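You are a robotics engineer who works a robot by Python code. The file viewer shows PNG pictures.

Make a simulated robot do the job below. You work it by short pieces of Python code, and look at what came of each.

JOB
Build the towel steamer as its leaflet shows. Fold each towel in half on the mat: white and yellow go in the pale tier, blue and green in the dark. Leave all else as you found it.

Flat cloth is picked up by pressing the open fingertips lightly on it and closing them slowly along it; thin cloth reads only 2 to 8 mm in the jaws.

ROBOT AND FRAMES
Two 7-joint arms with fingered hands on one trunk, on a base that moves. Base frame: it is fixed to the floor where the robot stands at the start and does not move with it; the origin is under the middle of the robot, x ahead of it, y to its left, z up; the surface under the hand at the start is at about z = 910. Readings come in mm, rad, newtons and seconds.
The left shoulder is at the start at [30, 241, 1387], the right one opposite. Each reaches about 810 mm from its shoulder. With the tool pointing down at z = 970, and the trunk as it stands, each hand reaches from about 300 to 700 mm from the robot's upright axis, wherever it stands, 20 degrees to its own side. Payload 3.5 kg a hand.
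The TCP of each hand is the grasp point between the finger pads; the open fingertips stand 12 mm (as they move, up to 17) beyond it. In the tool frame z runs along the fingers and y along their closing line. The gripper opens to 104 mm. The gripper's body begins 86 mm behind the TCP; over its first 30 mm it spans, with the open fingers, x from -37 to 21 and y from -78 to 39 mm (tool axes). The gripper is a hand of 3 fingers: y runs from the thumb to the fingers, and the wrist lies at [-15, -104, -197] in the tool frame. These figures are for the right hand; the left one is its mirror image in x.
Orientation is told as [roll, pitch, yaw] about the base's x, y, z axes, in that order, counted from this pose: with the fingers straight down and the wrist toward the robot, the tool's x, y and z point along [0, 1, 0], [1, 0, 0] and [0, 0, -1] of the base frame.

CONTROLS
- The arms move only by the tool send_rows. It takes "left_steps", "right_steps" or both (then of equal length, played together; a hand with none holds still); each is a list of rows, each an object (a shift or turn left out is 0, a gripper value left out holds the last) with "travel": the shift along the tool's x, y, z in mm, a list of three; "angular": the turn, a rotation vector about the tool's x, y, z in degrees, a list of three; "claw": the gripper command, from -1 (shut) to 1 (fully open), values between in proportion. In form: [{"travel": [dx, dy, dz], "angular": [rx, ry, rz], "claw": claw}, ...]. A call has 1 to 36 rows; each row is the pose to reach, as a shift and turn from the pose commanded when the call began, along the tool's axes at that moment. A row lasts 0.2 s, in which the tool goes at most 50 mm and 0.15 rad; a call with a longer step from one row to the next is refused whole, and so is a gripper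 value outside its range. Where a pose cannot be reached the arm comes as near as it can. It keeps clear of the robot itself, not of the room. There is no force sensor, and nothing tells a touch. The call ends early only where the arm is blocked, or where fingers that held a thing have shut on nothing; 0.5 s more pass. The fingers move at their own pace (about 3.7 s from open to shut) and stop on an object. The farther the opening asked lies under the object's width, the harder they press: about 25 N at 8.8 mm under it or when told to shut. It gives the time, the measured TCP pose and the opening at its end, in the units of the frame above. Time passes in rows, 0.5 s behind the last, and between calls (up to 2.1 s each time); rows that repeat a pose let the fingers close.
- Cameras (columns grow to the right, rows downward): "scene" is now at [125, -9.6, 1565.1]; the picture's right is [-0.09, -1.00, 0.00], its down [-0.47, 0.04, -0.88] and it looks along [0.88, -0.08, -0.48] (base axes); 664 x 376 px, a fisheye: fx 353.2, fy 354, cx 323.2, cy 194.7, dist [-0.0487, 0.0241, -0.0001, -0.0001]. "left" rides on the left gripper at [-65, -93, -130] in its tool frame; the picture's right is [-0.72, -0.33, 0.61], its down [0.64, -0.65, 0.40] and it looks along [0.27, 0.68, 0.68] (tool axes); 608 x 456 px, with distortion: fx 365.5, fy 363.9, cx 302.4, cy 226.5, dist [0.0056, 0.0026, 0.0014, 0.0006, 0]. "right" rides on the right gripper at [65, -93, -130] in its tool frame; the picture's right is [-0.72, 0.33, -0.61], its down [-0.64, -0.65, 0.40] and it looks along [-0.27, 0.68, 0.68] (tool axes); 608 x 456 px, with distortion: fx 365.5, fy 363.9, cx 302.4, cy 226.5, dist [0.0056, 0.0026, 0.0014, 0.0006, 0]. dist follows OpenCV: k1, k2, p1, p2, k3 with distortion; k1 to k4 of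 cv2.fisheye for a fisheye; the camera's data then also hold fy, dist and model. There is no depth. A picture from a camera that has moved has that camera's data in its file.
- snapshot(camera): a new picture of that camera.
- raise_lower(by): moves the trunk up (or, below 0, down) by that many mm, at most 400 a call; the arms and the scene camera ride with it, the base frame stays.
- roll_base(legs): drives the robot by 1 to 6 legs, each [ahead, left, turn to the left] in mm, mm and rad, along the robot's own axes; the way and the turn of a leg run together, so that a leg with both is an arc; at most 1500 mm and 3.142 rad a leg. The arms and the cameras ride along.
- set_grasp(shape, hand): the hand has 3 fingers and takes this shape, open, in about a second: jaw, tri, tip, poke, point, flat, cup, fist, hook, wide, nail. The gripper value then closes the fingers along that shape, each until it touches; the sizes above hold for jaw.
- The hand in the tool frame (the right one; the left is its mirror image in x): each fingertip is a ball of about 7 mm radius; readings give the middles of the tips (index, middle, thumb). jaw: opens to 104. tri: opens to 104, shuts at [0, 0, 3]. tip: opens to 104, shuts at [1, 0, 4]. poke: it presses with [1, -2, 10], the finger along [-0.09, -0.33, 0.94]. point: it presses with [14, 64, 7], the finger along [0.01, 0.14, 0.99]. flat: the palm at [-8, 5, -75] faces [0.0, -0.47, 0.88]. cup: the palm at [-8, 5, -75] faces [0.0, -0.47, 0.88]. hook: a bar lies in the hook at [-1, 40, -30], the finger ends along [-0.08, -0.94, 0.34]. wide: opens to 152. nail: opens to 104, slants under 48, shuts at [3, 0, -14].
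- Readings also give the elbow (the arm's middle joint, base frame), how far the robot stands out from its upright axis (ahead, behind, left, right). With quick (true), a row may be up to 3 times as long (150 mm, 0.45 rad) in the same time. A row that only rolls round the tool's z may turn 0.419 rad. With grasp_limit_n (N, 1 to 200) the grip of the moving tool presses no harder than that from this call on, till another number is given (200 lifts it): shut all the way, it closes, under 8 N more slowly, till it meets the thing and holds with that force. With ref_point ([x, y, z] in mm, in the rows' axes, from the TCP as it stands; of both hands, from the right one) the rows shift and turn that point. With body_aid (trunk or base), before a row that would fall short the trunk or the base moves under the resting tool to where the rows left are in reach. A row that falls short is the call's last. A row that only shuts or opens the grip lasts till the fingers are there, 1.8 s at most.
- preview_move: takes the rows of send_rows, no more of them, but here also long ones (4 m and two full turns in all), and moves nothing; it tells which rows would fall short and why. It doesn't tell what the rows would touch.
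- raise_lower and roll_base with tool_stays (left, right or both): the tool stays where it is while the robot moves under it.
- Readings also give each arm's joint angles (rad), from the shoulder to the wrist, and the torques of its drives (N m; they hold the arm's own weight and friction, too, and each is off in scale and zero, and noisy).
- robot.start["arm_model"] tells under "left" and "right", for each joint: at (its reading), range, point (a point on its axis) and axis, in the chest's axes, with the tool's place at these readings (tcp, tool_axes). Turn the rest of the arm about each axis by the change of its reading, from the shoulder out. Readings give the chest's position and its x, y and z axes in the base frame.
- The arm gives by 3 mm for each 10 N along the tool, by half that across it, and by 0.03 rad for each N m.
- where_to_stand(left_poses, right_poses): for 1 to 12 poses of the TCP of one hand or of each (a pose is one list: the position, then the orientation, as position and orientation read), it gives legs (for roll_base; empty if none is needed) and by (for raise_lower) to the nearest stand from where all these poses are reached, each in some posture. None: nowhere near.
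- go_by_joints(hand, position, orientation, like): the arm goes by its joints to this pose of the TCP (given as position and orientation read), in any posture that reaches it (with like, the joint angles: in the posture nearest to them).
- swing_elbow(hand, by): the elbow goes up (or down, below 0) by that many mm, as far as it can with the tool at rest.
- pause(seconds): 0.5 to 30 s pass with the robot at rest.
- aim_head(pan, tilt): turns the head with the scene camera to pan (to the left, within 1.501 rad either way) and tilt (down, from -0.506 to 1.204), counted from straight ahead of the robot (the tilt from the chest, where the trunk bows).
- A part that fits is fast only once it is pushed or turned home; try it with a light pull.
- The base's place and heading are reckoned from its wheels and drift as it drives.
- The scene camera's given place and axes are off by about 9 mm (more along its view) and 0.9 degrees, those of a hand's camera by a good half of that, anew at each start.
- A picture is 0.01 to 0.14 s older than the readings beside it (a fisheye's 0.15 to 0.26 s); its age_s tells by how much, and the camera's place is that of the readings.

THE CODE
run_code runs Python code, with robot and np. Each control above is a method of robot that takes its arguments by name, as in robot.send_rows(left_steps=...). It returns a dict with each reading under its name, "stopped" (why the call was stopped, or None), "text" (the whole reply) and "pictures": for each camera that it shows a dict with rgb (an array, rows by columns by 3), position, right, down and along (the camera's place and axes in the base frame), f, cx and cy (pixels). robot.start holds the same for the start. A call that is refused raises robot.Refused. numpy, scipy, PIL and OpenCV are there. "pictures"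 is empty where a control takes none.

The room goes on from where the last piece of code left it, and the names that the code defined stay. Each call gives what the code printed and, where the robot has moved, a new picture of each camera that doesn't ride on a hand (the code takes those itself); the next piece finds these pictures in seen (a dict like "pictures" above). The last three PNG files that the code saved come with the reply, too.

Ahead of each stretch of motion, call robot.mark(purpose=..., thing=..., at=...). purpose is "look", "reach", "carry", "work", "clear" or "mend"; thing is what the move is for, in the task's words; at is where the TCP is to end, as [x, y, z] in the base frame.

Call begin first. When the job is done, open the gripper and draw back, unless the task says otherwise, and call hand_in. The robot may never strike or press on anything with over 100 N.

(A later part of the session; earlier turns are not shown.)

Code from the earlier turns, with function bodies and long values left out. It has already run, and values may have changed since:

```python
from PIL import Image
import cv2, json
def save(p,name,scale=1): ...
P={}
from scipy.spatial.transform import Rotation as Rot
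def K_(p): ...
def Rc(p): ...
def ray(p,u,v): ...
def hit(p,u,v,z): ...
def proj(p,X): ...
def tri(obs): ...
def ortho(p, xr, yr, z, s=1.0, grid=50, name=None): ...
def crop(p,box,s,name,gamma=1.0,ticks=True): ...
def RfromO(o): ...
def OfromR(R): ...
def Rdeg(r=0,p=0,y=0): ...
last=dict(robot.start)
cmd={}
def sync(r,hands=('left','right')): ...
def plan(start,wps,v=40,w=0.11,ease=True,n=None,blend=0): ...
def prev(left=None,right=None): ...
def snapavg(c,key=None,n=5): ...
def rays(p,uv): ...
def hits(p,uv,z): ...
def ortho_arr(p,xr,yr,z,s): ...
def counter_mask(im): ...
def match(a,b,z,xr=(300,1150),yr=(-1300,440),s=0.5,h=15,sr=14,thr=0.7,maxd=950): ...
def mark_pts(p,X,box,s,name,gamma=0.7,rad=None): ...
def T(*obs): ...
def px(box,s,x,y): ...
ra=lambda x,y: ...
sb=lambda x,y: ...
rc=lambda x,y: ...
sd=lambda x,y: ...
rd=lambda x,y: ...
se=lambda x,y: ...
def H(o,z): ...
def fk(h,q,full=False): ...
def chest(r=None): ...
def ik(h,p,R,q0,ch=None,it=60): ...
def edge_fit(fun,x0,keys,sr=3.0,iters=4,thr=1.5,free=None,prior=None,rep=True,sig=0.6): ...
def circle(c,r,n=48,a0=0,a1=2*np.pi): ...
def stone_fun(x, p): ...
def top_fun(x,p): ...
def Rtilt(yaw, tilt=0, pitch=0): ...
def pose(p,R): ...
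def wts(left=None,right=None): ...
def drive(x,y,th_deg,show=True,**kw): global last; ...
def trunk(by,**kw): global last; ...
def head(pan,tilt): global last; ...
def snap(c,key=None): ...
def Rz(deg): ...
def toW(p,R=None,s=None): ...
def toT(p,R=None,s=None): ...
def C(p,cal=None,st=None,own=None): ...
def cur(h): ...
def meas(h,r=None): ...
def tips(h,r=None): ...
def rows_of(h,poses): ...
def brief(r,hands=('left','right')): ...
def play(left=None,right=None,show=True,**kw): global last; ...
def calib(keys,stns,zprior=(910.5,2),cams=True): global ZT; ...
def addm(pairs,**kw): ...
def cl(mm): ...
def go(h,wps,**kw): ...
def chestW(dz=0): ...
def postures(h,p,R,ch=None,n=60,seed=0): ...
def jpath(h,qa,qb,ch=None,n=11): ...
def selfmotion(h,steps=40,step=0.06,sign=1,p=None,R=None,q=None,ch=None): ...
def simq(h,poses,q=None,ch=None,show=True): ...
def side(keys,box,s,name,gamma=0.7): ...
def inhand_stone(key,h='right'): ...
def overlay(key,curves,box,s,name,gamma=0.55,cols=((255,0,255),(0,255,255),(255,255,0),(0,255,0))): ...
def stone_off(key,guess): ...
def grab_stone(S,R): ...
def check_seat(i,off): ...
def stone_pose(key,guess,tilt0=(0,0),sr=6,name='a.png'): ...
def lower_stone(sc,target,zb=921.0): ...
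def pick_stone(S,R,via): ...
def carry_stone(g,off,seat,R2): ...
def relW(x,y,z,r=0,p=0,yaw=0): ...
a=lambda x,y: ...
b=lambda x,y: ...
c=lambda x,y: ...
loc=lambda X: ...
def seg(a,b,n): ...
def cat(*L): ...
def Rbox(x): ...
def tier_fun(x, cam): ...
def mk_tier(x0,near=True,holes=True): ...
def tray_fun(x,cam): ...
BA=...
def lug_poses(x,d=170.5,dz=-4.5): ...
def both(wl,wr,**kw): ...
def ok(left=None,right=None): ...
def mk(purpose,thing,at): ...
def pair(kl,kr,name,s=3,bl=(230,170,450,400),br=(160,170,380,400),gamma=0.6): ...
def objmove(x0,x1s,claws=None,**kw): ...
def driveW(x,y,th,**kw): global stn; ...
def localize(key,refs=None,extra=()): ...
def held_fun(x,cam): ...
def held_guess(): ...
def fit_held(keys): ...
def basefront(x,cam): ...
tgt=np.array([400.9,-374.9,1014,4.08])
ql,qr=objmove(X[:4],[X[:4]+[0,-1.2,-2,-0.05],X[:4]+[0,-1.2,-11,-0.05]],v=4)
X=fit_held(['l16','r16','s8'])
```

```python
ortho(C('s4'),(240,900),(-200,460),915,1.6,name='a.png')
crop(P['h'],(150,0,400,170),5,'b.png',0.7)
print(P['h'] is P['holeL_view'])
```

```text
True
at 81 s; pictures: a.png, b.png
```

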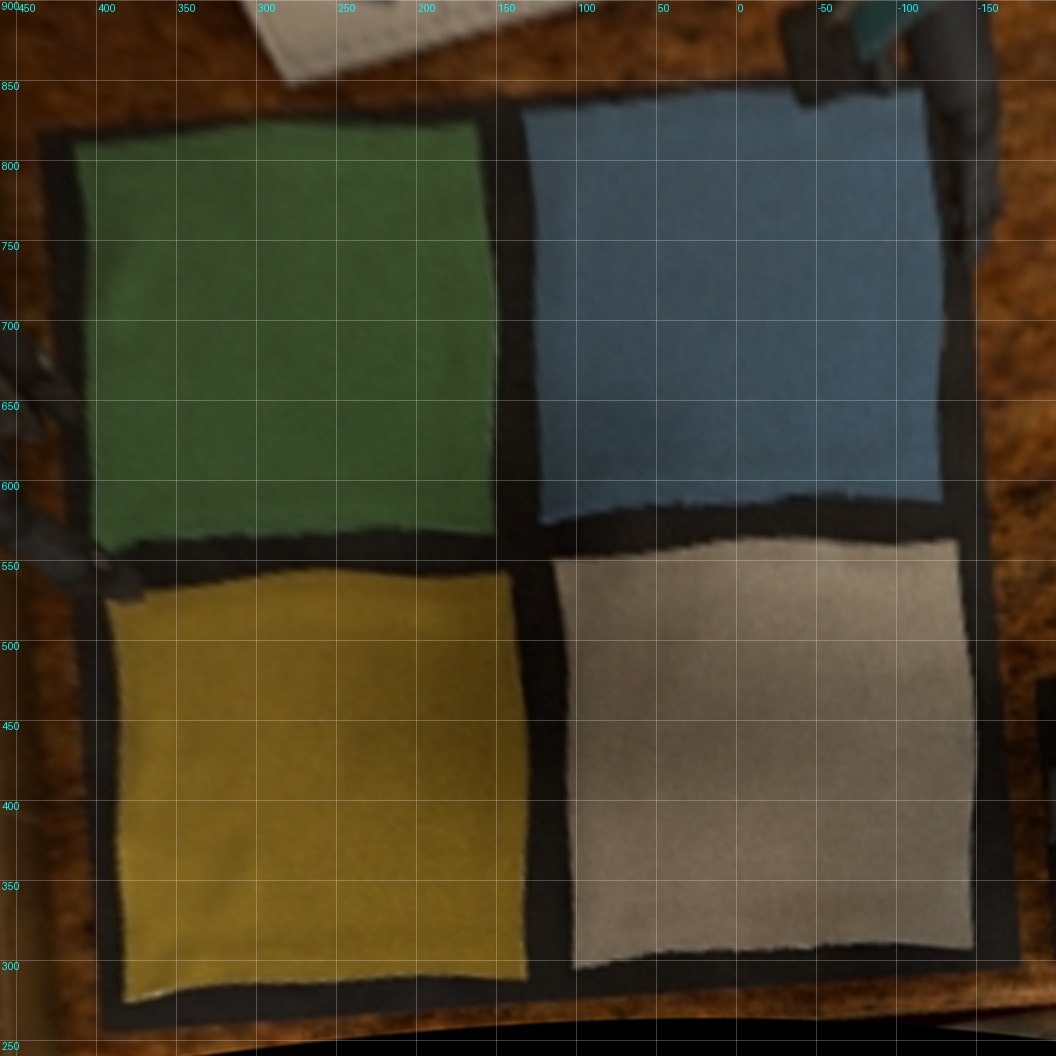

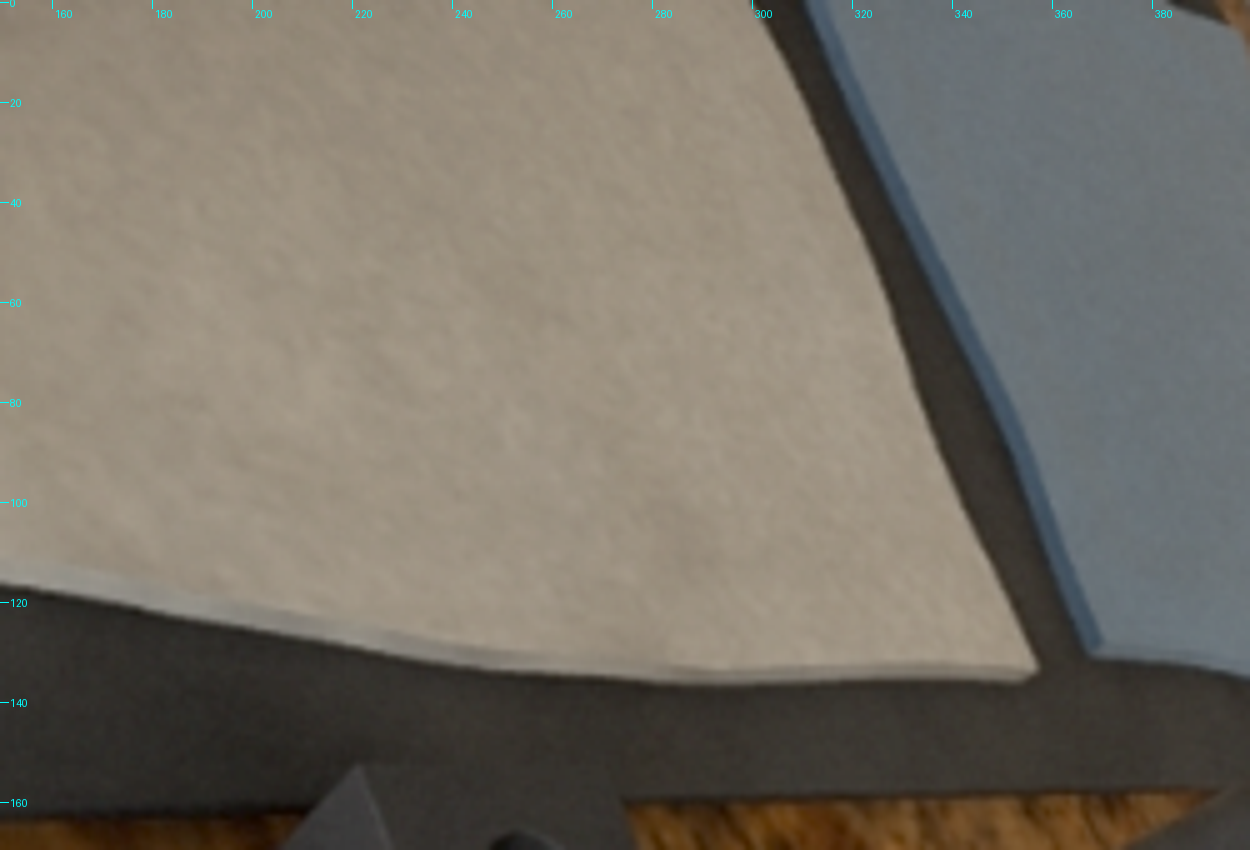

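```python
P['hv']=P['holeL_view']
u=proj(C('s4'),[563.5,-138.5,915])[0]
print(T(('hv',357.5,132.5),('s4',u[0],u[1])))
for k in ('r1','left','s3','r2'): print(k,proj(C(k),[563.5,-138.5,915]))
I=Image.new('RGB',(1500,500))
for i,k in enumerate(('left','s3','r1')):
    u=proj(C(k),[563.5,-138.5,915])[0].round().astype(int); box=(max(u[0]-15,0),u[1]-15,max(u[0]-15,0)+31,u[1]+16)
    I.paste(overlay(k,[[[563.5,-138.5,915]],[[588,-128.5,915]]],box,16,None,0.7),(500*i,0))
I.save('a.png')
TIER1=X.copy()
gl,gr=cur('left'),cur('right'); mk('clear','pale tier',gr[0]+[0,0,60])
r=play([(gl[0]+[0,0,1],gl[1],cl(46))],[(gr[0]+[0,0,1],gr[1],cl(46))],grasp_limit_n=25)
```

```text
(array([ 558.87, -137.61,  921.25]), [1.2, 1.2])
r1 [[18.76 86.71]]
left [[583.05 274.2 ]]
s3 [[309.27 196.51]]
r2 [[-44.42 119.53]]
t 82.8 stopped: None
  left W [ 391.6  -205.44  998.7 ] [ 0.1 -0.2  4.2] open 45.1 elbow [73.0, -25.0, 1150.0] q [0.188, 0.531, -0.658, 2.065, 0.072, -1.368, 0.799]
  right W [ 415.51 -543.41  998.  ] [0.  0.2 4.4] open 45.4 elbow [241.0, -831.0, 1267.0] q [0.913, 0.805, -1.573, 2.063, 0.26, -1.267, 1.491]
at 83 s; pictures: scene, a.png
```

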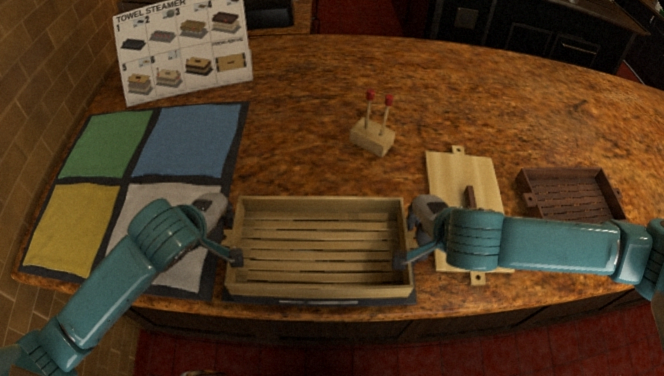

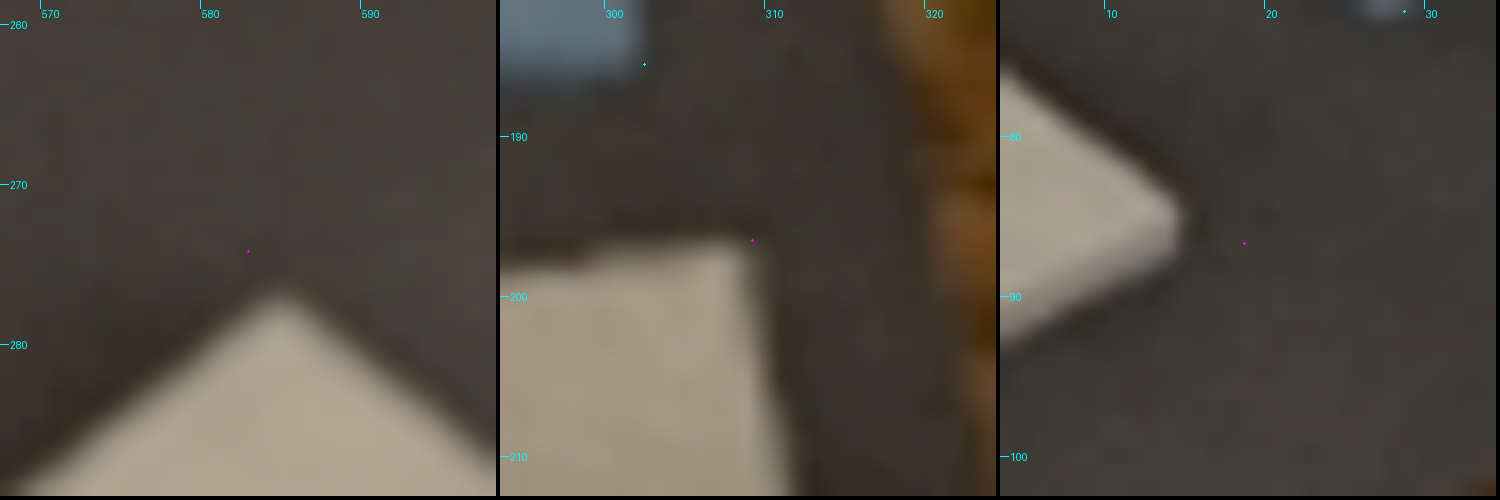

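```python
print(T(('left',585,276),('s3',309.3,196),('r1',15.4,84.5),('hv',357.5,132.5)))
print(T(('r1',14.5,88),('hv',354,136)))
# mat corner
print(T(('r1',168.5,18.5),('left',402,119),('r2',232,90.5),('r3',207,209)))
def corners(key,color,z,guess,win=30):
    pass
# check of the fold path at the planned stand with the arm model
def chest_at(x,y,th,z):
    off=np.interp(z,[1187.7,1288,1387.3,1412.5],[53,27,10,8]); pit=np.interp(z,[1187.7,1288,1387.3,1412.5],[0.143,0.071,0.028,0.021])
    return np.array([x,y,z])+Rz(th)@[off,0,0],Rz(th)@Rot.from_euler('y',pit).as_matrix()
for bx,by,cz in ((-100,-80,1312),(-60,-80,1340),(-100,-50,1312)):
    ch=chest_at(bx,by,3,cz); print(bx,by,cz)
    for h,y in (('left',86),('right',-110)):
        st=toW(*cmd[h]); path=plan((np.array([bx+400,by+(170 if h=='left' else -170),1000.]),Rdeg(0,0,3),0),[([530,y,928],Rdeg(0,0,3)),([420,y-5,1040],Rdeg(0,-20,3)),([320,y-10,940],Rdeg(0,-40,3))])
        simq(h,path,ch=ch)
```

```text
(array([ 559.54, -137.55,  920.77]), [0.3, 1.2, 0.4, 1.4])
(array([ 557.73, -138.07,  916.2 ]), [0.4, 0.4])
(array([ 863.38, -136.41,  911.2 ]), [0.7, 1.0, 0.7, 1.1])
-100 -80 1312
left q [-0.04  0.47 -0.78  2.05 -0.97 -0.92  1.3 ] elbow end [ -83.  280. 1032.] min [ -83.  202. 1032.] max [ 157.  283. 1114.] worst 0.2
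right q [ 0.88  0.43 -1.89  1.96 -0.64 -1.7   1.84] elbow end [ 162. -408. 1108.] min [ 139. -538. 1108.] max [ 232. -335. 1212.] worst 0.1
-60 -80 1340
left q [-0.16  0.48 -0.79  2.02 -1.14 -0.89  1.44] elbow end [ -78.  281. 1064.] min [ -78.  217. 1063.] max [ 163.  287. 1116.] worst 0.2
right q [ 0.78  0.4  -1.95  1.92 -0.73 -1.75  1.88] elbow end [ 179. -402. 1117.] min [ 173. -534. 1117.] max [ 256. -357. 1229.] worst 0.1
-100 -50 1312
left q [ 0.05  0.44 -0.91  2.02 -0.99 -1.02  1.32] elbow end [ -61.  300. 1028.] min [ -61.  215. 1028.] max [ 161.  309. 1115.] worst 0.1
right q [ 0.83  0.54 -1.85  2.02 -0.7  -1.64  1.82] elbow end [ 146. -410. 1110.] min [ 139. -508. 1110.] max [ 230. -323. 1213.] worst 0.1
at 83 s; pictures: none, as the robot has not moved
```

```python
print(last['robot x, y, heading'])
for x in (150,50,-50):
    print(x,wts([([x,100,1000],Rdeg(0,-40,0)),([x+300,100,1000],Rdeg(0,0,0))],[([x,-100,1000],Rdeg(0,-40,0)),([x+300,-100,1000],Rdeg(0,0,0))]))
print(wts([([530,86,928],Rdeg(0,0,3)),([320,76,940],Rdeg(0,-40,3))],[([540,-110,928],Rdeg(0,0,3)),([330,-120,940],Rdeg(0,-40,3))]))
```

```text
[4.7, -411.1, 0.07]
150 legs: [[-75.0, 225.0, 0.0], [0.0, 0.0, -0.262]] by: -500.0
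50 legs: [[-75.0, 225.0, 0.0], [0.0, 0.0, -0.262]] by: -500.0
-50 legs: None by: None
legs: [[75.0, 375.0, 0.0]] by: 0.0
at 83 s; pictures: scene
```

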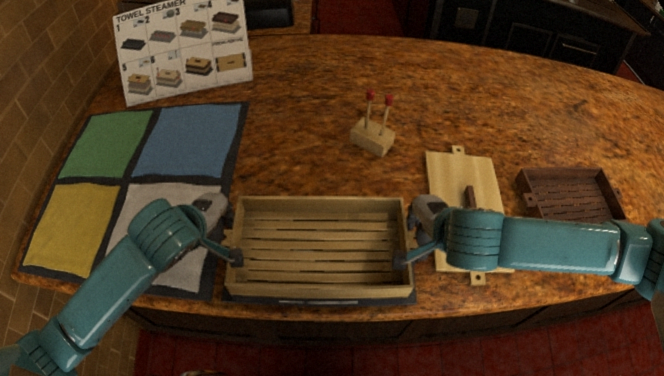

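```python
for x in (250,200,150,100,50,0,-100,-200,-300):
    print(x,wts([([x,-250,1300],Rdeg(0,-60,0)),([x+200,-250,1300],Rdeg(0,-60,0))],[([x,-570,1300],Rdeg(0,-60,0)),([x+200,-570,1300],Rdeg(0,-60,0))]))
for x in (-600,-800,-1000):
    print(x,wts(None,[([x,-400,1100],Rdeg(0,0,180))]))
ortho(C('s2'),(-900,600),(-3500,0),0,0.35,grid=200,name='a.png')
```

```text
250 legs: [] by: 200.0
200 legs: [] by: 200.0
150 legs: [] by: 200.0
100 legs: [[-75.0, 0.0, 0.0]] by: 200.0
50 legs: [[-75.0, 0.0, 0.0]] by: -400.0
0 legs: [] by: -300.0
-100 legs: [[-75.0, 0.0, 0.0]] by: 200.0
-200 legs: [[-150.0, 0.0, 0.0], [0.0, 0.0, -0.262]] by: 200.0
-300 legs: [[-300.0, 0.0, 0.0], [0.0, 0.0, -0.262]] by: -300.0
-600 legs: [[-150.0, 75.0, 0.0]] by: 0.0
-800 legs: [[-300.0, 150.0, 0.0]] by: 0.0
-1000 legs: [[-525.0, 150.0, 0.0]] by: 0.0
at 83 s; pictures: scene, a.png
```

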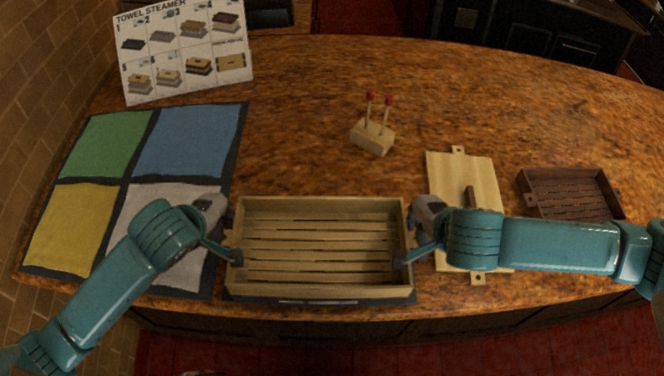

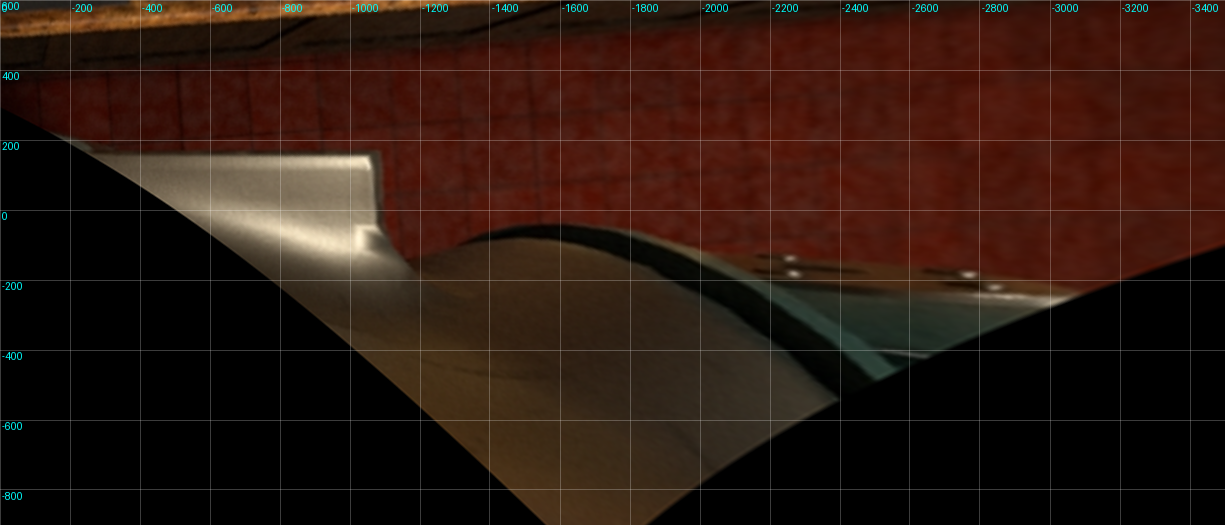

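```python
gl,gr=cur('left'),cur('right')
pl_,Rl=relW(545,148,1085); pr_,Rr=relW(545,-52,1085)
mk('reach','white towel',[525,-108,1010])
ql,qr=both([(gl[0]+[0,0,50],None),(pl_,Rl,cl(42))],[(gr[0]+[0,0,50],None),(pr_,Rr,cl(42))],blend=0.7)
ok(ql,qr); r=play(ql,qr)
snapavg('scene','s9',4)
r=driveW(-45,-70,3.0)
r=trunk(-70)
save(snapavg('scene','s10',4),'a.png',2); snapavg('right','r17',3); snapavg('left','l17',3)
localize('s10'); pair('l17','r17','b.png',1.2,(0,0,608,456),(0,0,608,456))
```

```text
t 85.0 stopped: None
  left W [ 538.68 -220.15 1085.4 ] [ 0.1 -0.2  4.2] open 42.6 elbow [205.0, -81.0, 1192.0] q [0.668, 0.298, -0.62, 1.634, 0.243, -1.459, 0.609]
  right W [ 553.25 -419.87 1085.6 ] [0.  0.2 4.4] open 42.2 elbow [327.0, -698.0, 1303.0] q [1.204, 0.328, -1.447, 1.491, 0.604, -1.292, 1.241]
t 87.6 stopped: None
  left W [ 491.4  111.8 1085.1] [ 0.1 -0.2  2.9] open 42.6 elbow [163.0, 259.0, 1191.0] q [0.668, 0.298, -0.62, 1.634, 0.243, -1.459, 0.611]
  right W [ 501.47  -88.05 1085.6 ] [-0.   0.2  3.1] open 42.2 elbow [271.0, -361.0, 1303.0] q [1.204, 0.328, -1.447, 1.491, 0.604, -1.292, 1.243]
  base [-43.6, -64.2, 0.046] chest [-37.2, -63.9, 1411.6]
t 89.0 stopped: None
  left W [ 491.2  111.5 1016.1] [ 0.1 -0.2  2.9] open 42.6 elbow [156.0, 227.0, 1099.0] q [0.593, 0.178, -0.45, 1.677, 0.115, -1.508, 0.459]
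  right W [ 501.27  -88.35 1016.3 ] [-0.   0.2  3.1] open 42.2 elbow [233.0, -328.0, 1146.0] q [0.853, 0.194, -0.909, 1.534, 0.251, -1.487, 0.878]
  chest [-29.2, -63.9, 1341.7] [[0.9979, 0.0471, -0.0443], [-0.0471, 0.9989, 0.0], [0.0442, 0.0021, 0.999]] [-436.0, 318.0] [610.0, 240.0, 350.0, 350.0]
s10-s2 n=135 0.04; s10-s3 n=118 0.04; s10-s4 n=80 0.03; s10-s5 n=65 0.03; s10-r1 n=72 0.05; s10-r2 n=24 0.06; 
stn {4: [2.99, 2.41, 0.26]} own {'s10': [-0.0, 0.5, 0.79, 0.07, 0.01, -0.01]}
at 89 s; pictures: scene, a.png, b.png
```

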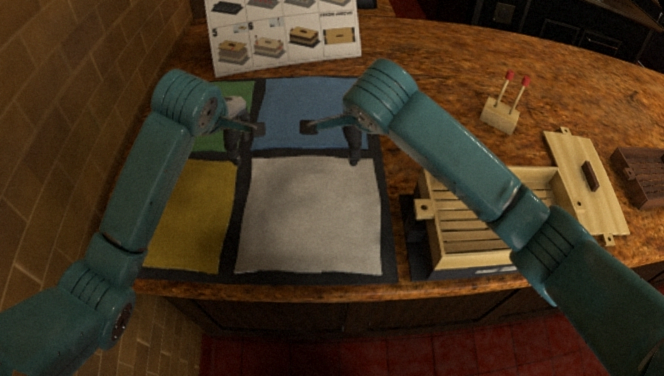

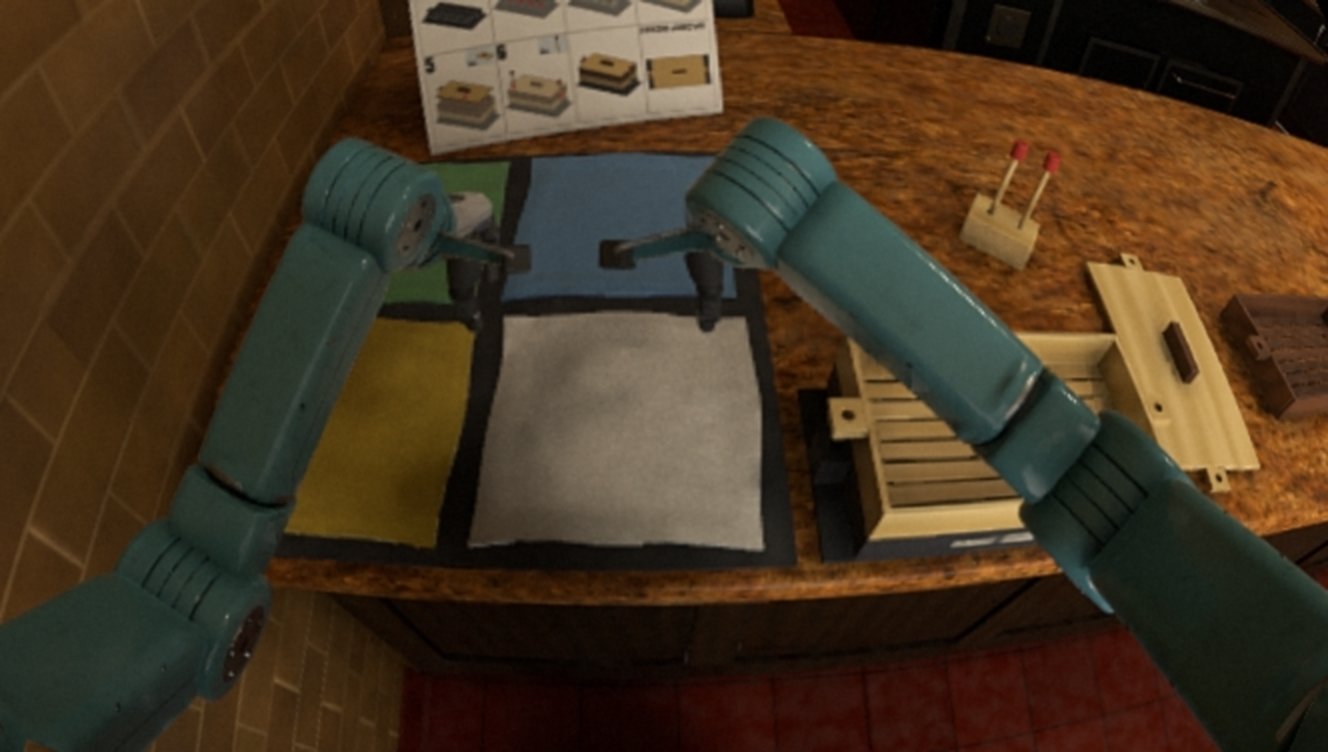

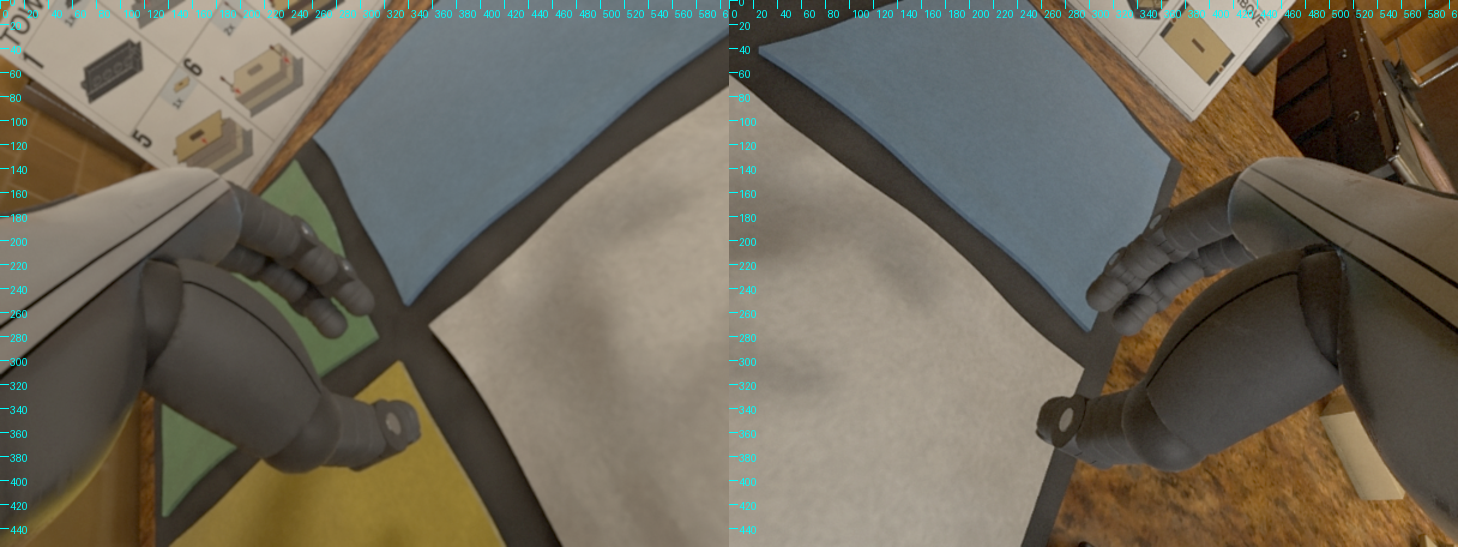

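```python
def cmask(im,color):
    f=cv2.GaussianBlur(im.astype(np.float32),(0,0),0.8); r,g,b=f[...,0]+1,f[...,1]+1,f[...,2]+1
    if color=='white': return (g/r>0.78)&(g/r<1.03)&(b/r>0.62)&(r>78)
    if color=='yellow': return (g/r>0.70)&(g/r<0.95)&(b/r<0.42)&(r>40)
    if color=='blue': return (b/r>1.15)&(b>50)
    if color=='green': return (g/r>1.15)&(g/b>1.25)&(g>35)
def multi_ortho(keys,xr,yr,z,s,name,grid=20,gamma=0.7):
    Is=[]
    for k in keys:
        p=C(k); p['rgb']=(255*(p['rgb']/255.)**gamma).astype(np.uint8); Is.append(ortho(p,xr,yr,z,s,grid))
    W=Image.new('RGB',(Is[0].width,sum(i.height for i in Is))); y=0
    for i in Is: W.paste(i,(0,y)); y+=i.height
    W.save(name)
multi_ortho(['l17','r17','s10'],(520,600),(-170,150),920,4,'a.png')
def corner(key,u,v,w=4):
    g=cv2.cvtColor(P[key]['rgb'],cv2.COLOR_RGB2GRAY); c=np.array([[[u,v]]],np.float32)
    return (key,)+tuple(cv2.cornerSubPix(g,c,(w,w),(-1,-1),(3,40,0.01))[0,0])
for X in ([548,113,920],[559.5,-137.5,920]):
    o=[corner(k,*proj(C(k),X)[0]) for k in (('l17','l2','s3','s10') if X[1]>0 else ('r17','left','s3','s10'))]; print(o,T(*o))
```

```text
[('l17', np.float32(357.07373), np.float32(270.78635)), ('l2', np.float32(497.8595), np.float32(382.34772)), ('s3', np.float32(169.26022), np.float32(213.71573)), ('s10', np.float32(251.36795), np.float32(157.8632))] (array([545.64, 112.11, 923.07]), [1.3, 0.9, 1.5, 0.7])
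[('r17', np.float32(295.79758), np.float32(307.02844)), ('left', np.float32(584.9925), np.float32(277.28186)), ('s3', np.float32(308.29602), np.float32(196.84897)), ('s10', np.float32(371.87158), np.float32(158.20335))] (array([ 559.52, -136.2 ,  920.46]), [0.6, 0.7, 0.6, 0.7])
at 89 s; pictures: a.png
```

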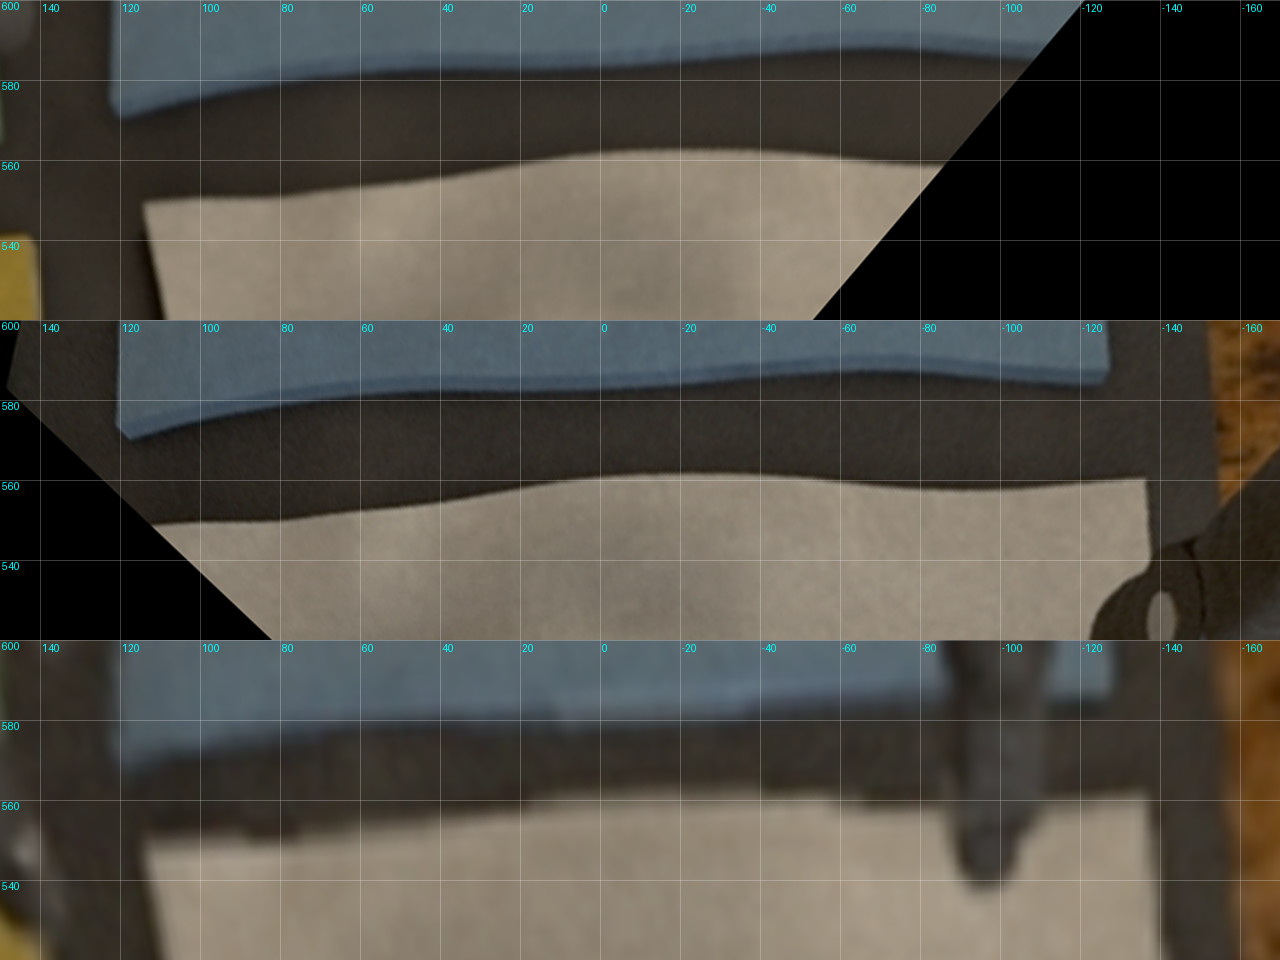

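```python
Rw=Rdeg(0,0,3); gL=np.array([513,84,928.5]); gR=np.array([522,-108,928.5])
mk('reach','white towel',gR)
ql,qr=both([(gL+[0,0,25],Rw,cl(44)),(gL+[0,0,7],None)],[(gR+[0,0,25],Rw,cl(44)),(gR+[0,0,7],None)],v=25,blend=0.5)
r=play(ql+[(gL+[0,0,3],Rw,cl(44)),(gL,Rw,cl(44))],qr+[(gR+[0,0,3],Rw,cl(44)),(gR,Rw,cl(44))])
def tq(r): print('  tq',r['left_joint torques'],r['right_joint torques'])
tq(r); print(tips('left'),tips('right'))
snapavg('right','r18',3); snapavg('left','l18',3); pair('l18','r18','a.png')
```

```text
t 91.2 stopped: None
  left W [513.75  83.98 929.3 ] [ 0.2 -0.3  2.8] open 43.5 elbow [164.0, 229.0, 1106.0] q [0.642, 0.202, -0.688, 1.368, 0.129, -1.201, 0.653]
  right W [ 522.61 -108.08  929.3 ] [-0.1 -0.2  3.1] open 43.2 elbow [218.0, -327.0, 1129.0] q [0.778, 0.19, -0.942, 1.295, 0.194, -1.197, 0.871]
  tq [11.88, -1.0, 2.59, 3.65, -0.03, 0.48, 0.03] [9.89, -1.6, 2.15, 4.49, -0.19, 0.09, 0.01]
[[542.91  79.93 925.32]
 [541.69  96.5  925.09]
 [483.8   82.51 925.65]] [[ 551.28 -100.95  924.88]
 [ 552.28 -117.82  925.21]
 [ 492.07 -109.82  926.21]]
at 91 s; pictures: scene, a.png
```

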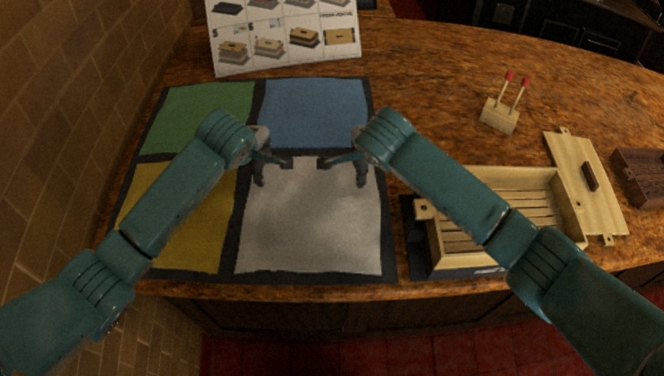

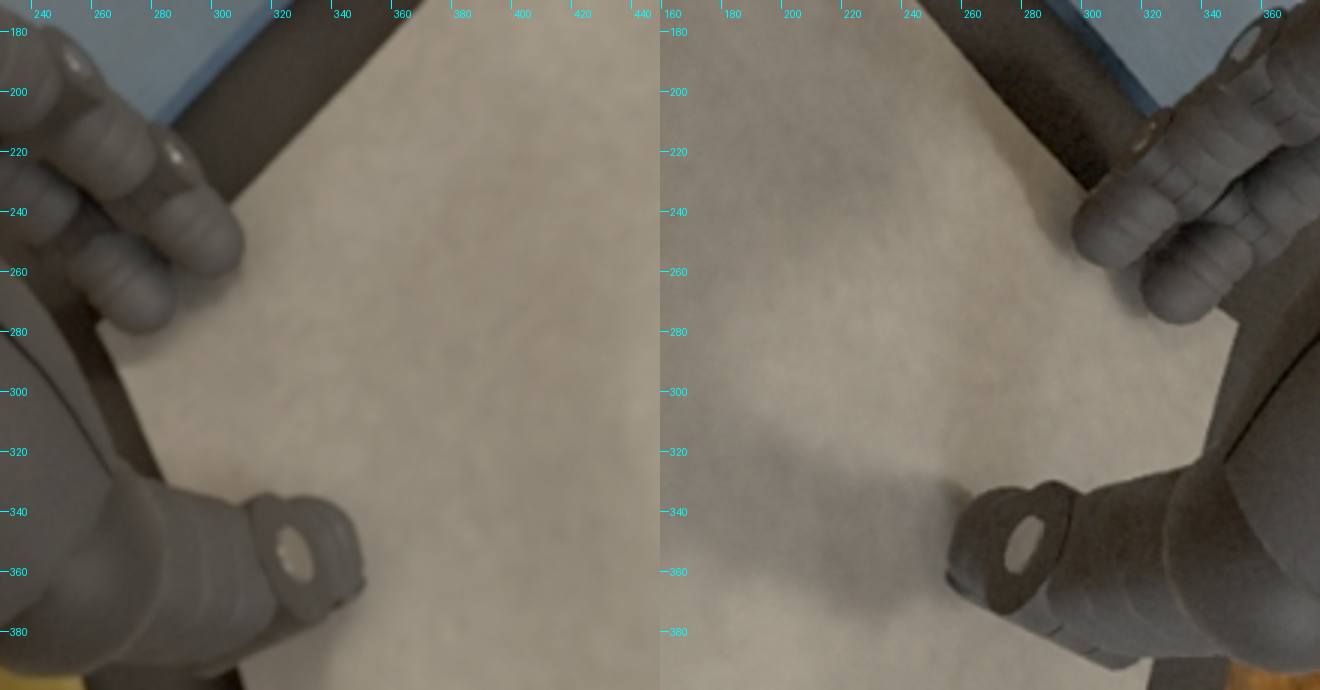

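```python
def tqs(n=8):
    rs=[robot.snapshot(camera='right') for i in range(n)]
    if 'left_joint torques' not in rs[0]: return None
    return {h:np.mean([x[h+'_joint torques'] for x in rs],0) for h in ('left','right')}
t0=tqs(); print(t0)
r=play([(gL-[0,0,1.5],Rw,cl(44))],[(gR-[0,0,1.5],Rw,cl(44))]); tq(r); print(r['left_fingertips'],r['right_fingertips'])
t1=tqs(); print(t1)
```

```text
None
t 91.8 stopped: None
  left W [513.95  84.28 928.8 ] [ 0.2 -0.3  2.9] open 45.1 elbow [164.0, 229.0, 1106.0] q [0.642, 0.201, -0.686, 1.365, 0.129, -1.199, 0.653]
  right W [ 522.61 -108.48  928.3 ] [-0.1 -0.3  2.9] open 45.8 elbow [217.0, -327.0, 1128.0] q [0.777, 0.19, -0.942, 1.292, 0.19, -1.192, 0.873]
  tq [11.6, -1.36, 2.28, 2.57, 0.11, 0.03, -0.07] [9.28, -2.24, 1.79, 3.43, -0.18, 0.12, 0.0]
[[-5.8, 28.9, 2.7], [11.1, 28.5, 4.4], [0.0, -30.0, 3.5]] [[5.8, 29.5, 2.2], [-11.3, 29.1, 4.2], [-0.1, -30.6, 3.0]]
None
at 92 s; pictures: scene
```

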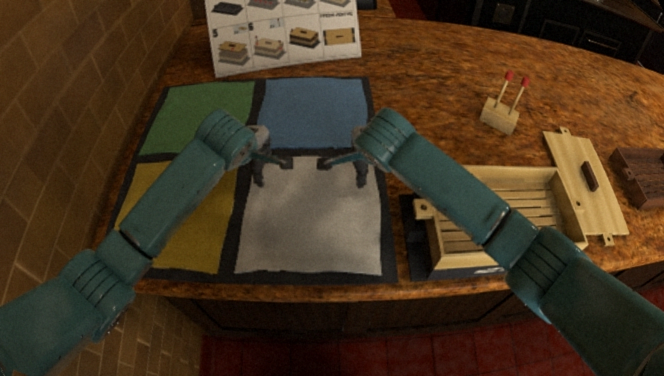

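```python
mk('work','white towel',gR)
def closing(h,ops):
    p,R,c=cur(h); return [(p,R,cl(o)) for o in ops]
ops=[38,32,26,20,13,0,0]
r=play(closing('left',ops),closing('right',ops),grasp_limit_n=15); tq(r); print(r['left_fingertips'],r['right_fingertips'])
snapavg('right','r19',3); snapavg('left','l19',3); pair('l19','r19','a.png')
```

```text
t 94.0 stopped: None
  left W [514.05  83.78 928.1 ] [ 0.1 -0.4  2.8] open 13.4 elbow [164.0, 229.0, 1106.0] q [0.641, 0.201, -0.688, 1.365, 0.127, -1.196, 0.653]
  right W [ 522.21 -107.78  928.  ] [-0.  -0.2  3.1] open 11.5 elbow [217.0, -327.0, 1128.0] q [0.775, 0.19, -0.942, 1.293, 0.192, -1.194, 0.871]
  tq [9.94, -0.28, 2.19, 2.83, 0.09, -0.44, -0.19] [9.43, -1.26, 1.8, 3.28, -0.17, -0.13, -0.04]
[[-5.7, 12.1, 3.9], [10.3, 12.2, 3.1], [-1.2, -4.9, 0.0]] [[5.2, 10.9, 3.5], [-11.6, 8.4, 1.9], [0.8, -6.7, 0.7]]
at 94 s; pictures: scene, a.png
```

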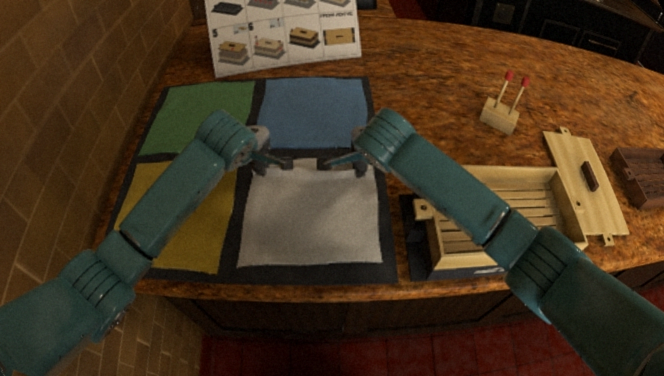

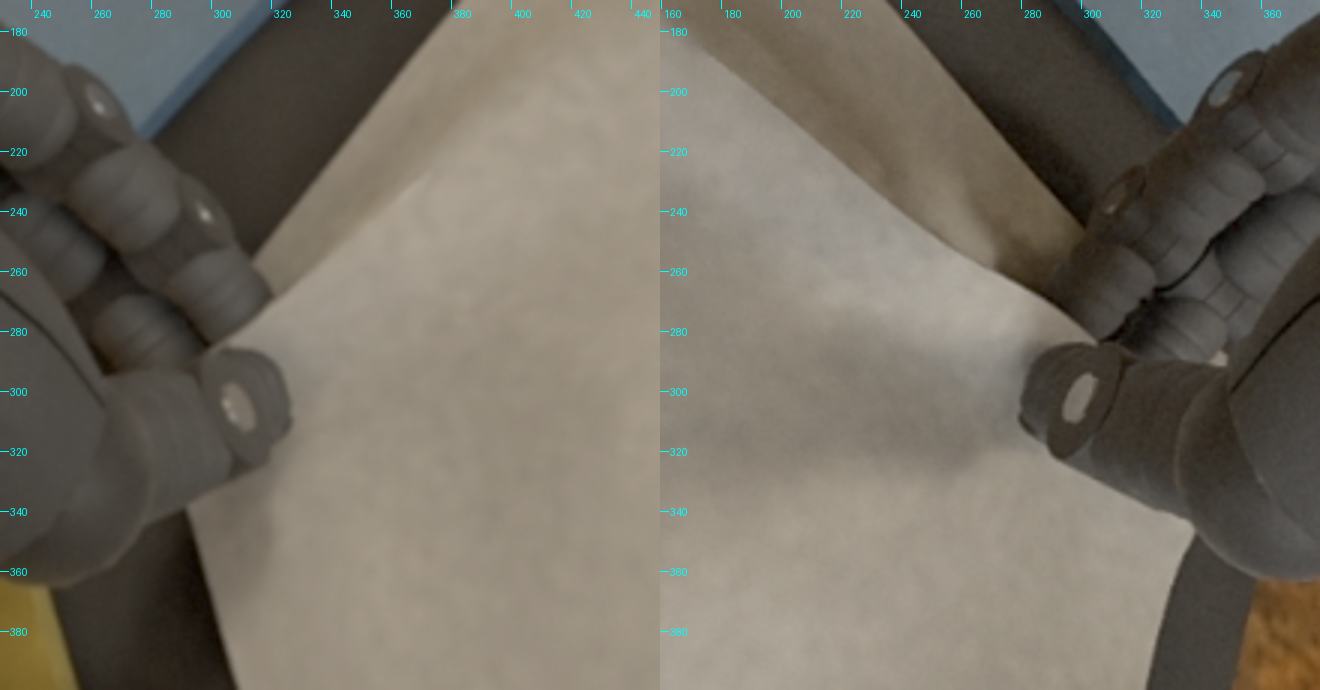

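```python
def fold_wps(g,yaw,pts):
    Q=Rz(yaw); return [(np.array(g)+Q@[dx,0,dz],Rdeg(0,pit,yaw))+((cl(op),) if op is not None else ()) for dx,dz,pit,op in pts]
gL=cur('left')[0].copy(); gR=cur('right')[0].copy()
pts=[(-3,20,-3,None),(-20,48,-12,None),(-50,66,-22,None)]
mk('work','fold white towel',gR+[-130,0,35])
ql,qr=both(fold_wps(gL,3,pts),fold_wps(gR,3,pts),v=16,blend=0.8); ok(ql,qr); r=play(ql,qr); print(r['left_fingertips'],r['right_fingertips'])
snapavg('right','r20',2); snapavg('left','l20',2); snapavg('scene','s11',3); pair('l20','r20','a.png',1.2,(0,0,608,456),(0,0,608,456)); crop(P['s11'],(170,90,450,310),4,'b.png',0.7)
```

```text
t 96.0 stopped: None
  left W [463.86  81.46 992.3 ] [  0.  -21.9   2.8] open 7.0 elbow [87.0, 266.0, 1072.0] q [0.361, 0.342, -0.71, 1.904, -0.257, -1.168, 0.846]
  right W [ 472.52 -110.51  992.5 ] [  0.2 -22.    2.9] open 5.4 elbow [164.0, -378.0, 1095.0] q [0.562, 0.354, -1.002, 1.838, -0.262, -1.279, 1.1]
[[-5.7, 10.7, 4.3], [11.6, 9.8, 3.5], [-1.9, -3.5, 1.1]] [[4.7, 10.2, 4.2], [-11.0, 6.7, 3.0], [1.5, -5.7, 1.6]]
at 96 s; pictures: scene, a.png, b.png
```

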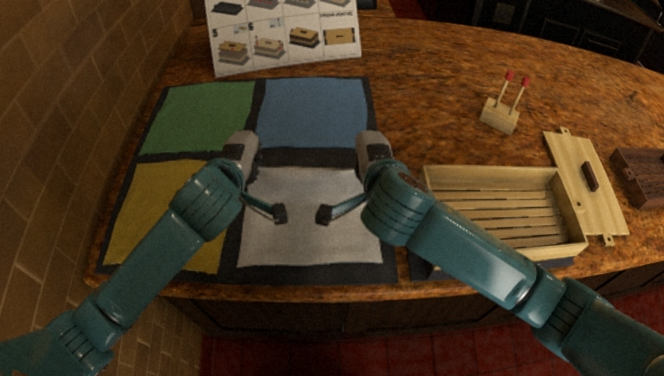

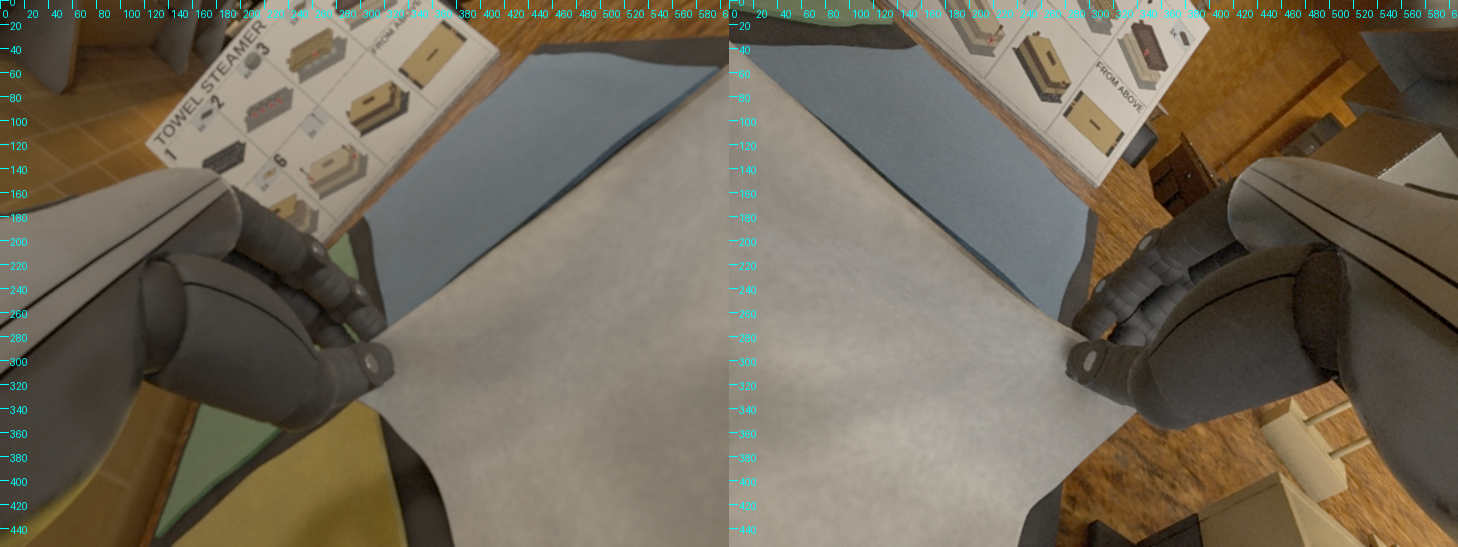

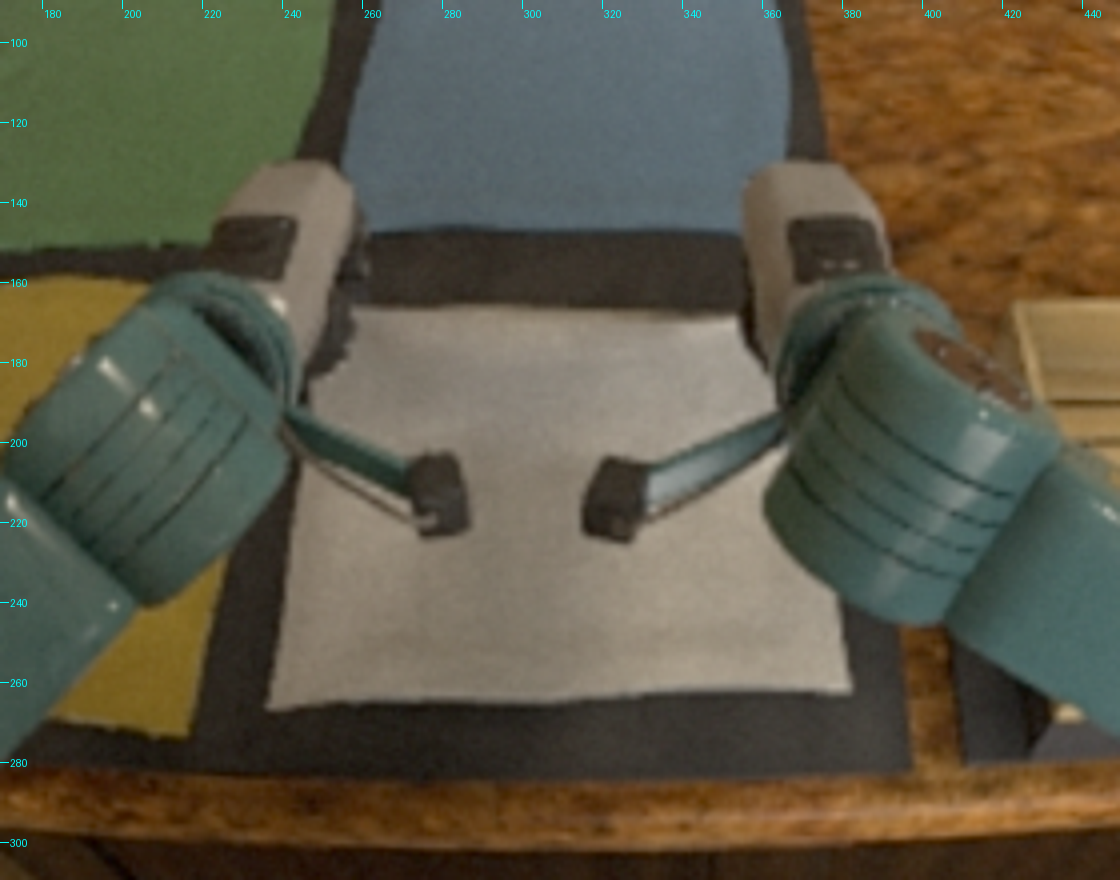

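```python
print(hit(C('s11'),236,266.5,919),hit(C('s11'),382,262.5,919),hit(C('s11'),308,265,919))
g0L,g0R=gL.copy(),gR.copy()
pts=[(-90,58,-35,None),(-128,32,-45,None)]
ql,qr=both(fold_wps(gL,3,pts),fold_wps(gR,3,pts),v=16,blend=0.8); ok(ql,qr); r=play(ql,qr); print(r['left_fingertips'],r['right_fingertips'])
snapavg('right','r20',2); snapavg('left','l20',2); snapavg('scene','s11',3); pair('l20','r20','a.png',1.2,(0,0,608,456),(0,0,608,456)); crop(P['s11'],(170,120,450,340),4,'b.png',0.7)
```

```text
[306.72  98.82 919.  ] [ 330.68 -149.71  919.  ] [319.86 -24.51 919.  ]
t 98.2 stopped: None
  left W [385.08  77.11 958.  ] [ -0.2 -44.8   3.1] open 7.0 elbow [-31.0, 273.0, 1053.0] q [-0.047, 0.391, -0.778, 1.915, -1.173, -0.84, 1.445]
  right W [ 394.03 -114.26  958.3 ] [  0.4 -45.    2.9] open 5.1 elbow [79.0, -401.0, 1064.0] q [0.264, 0.429, -1.196, 1.845, -1.082, -1.18, 1.569]
[[-5.9, 12.7, 3.6], [11.6, 9.8, 3.5], [-1.9, -3.5, 1.1]] [[4.7, 10.2, 4.2], [-11.0, 6.7, 3.0], [1.5, -5.7, 1.6]]
at 98 s; pictures: scene, a.png, b.png
```

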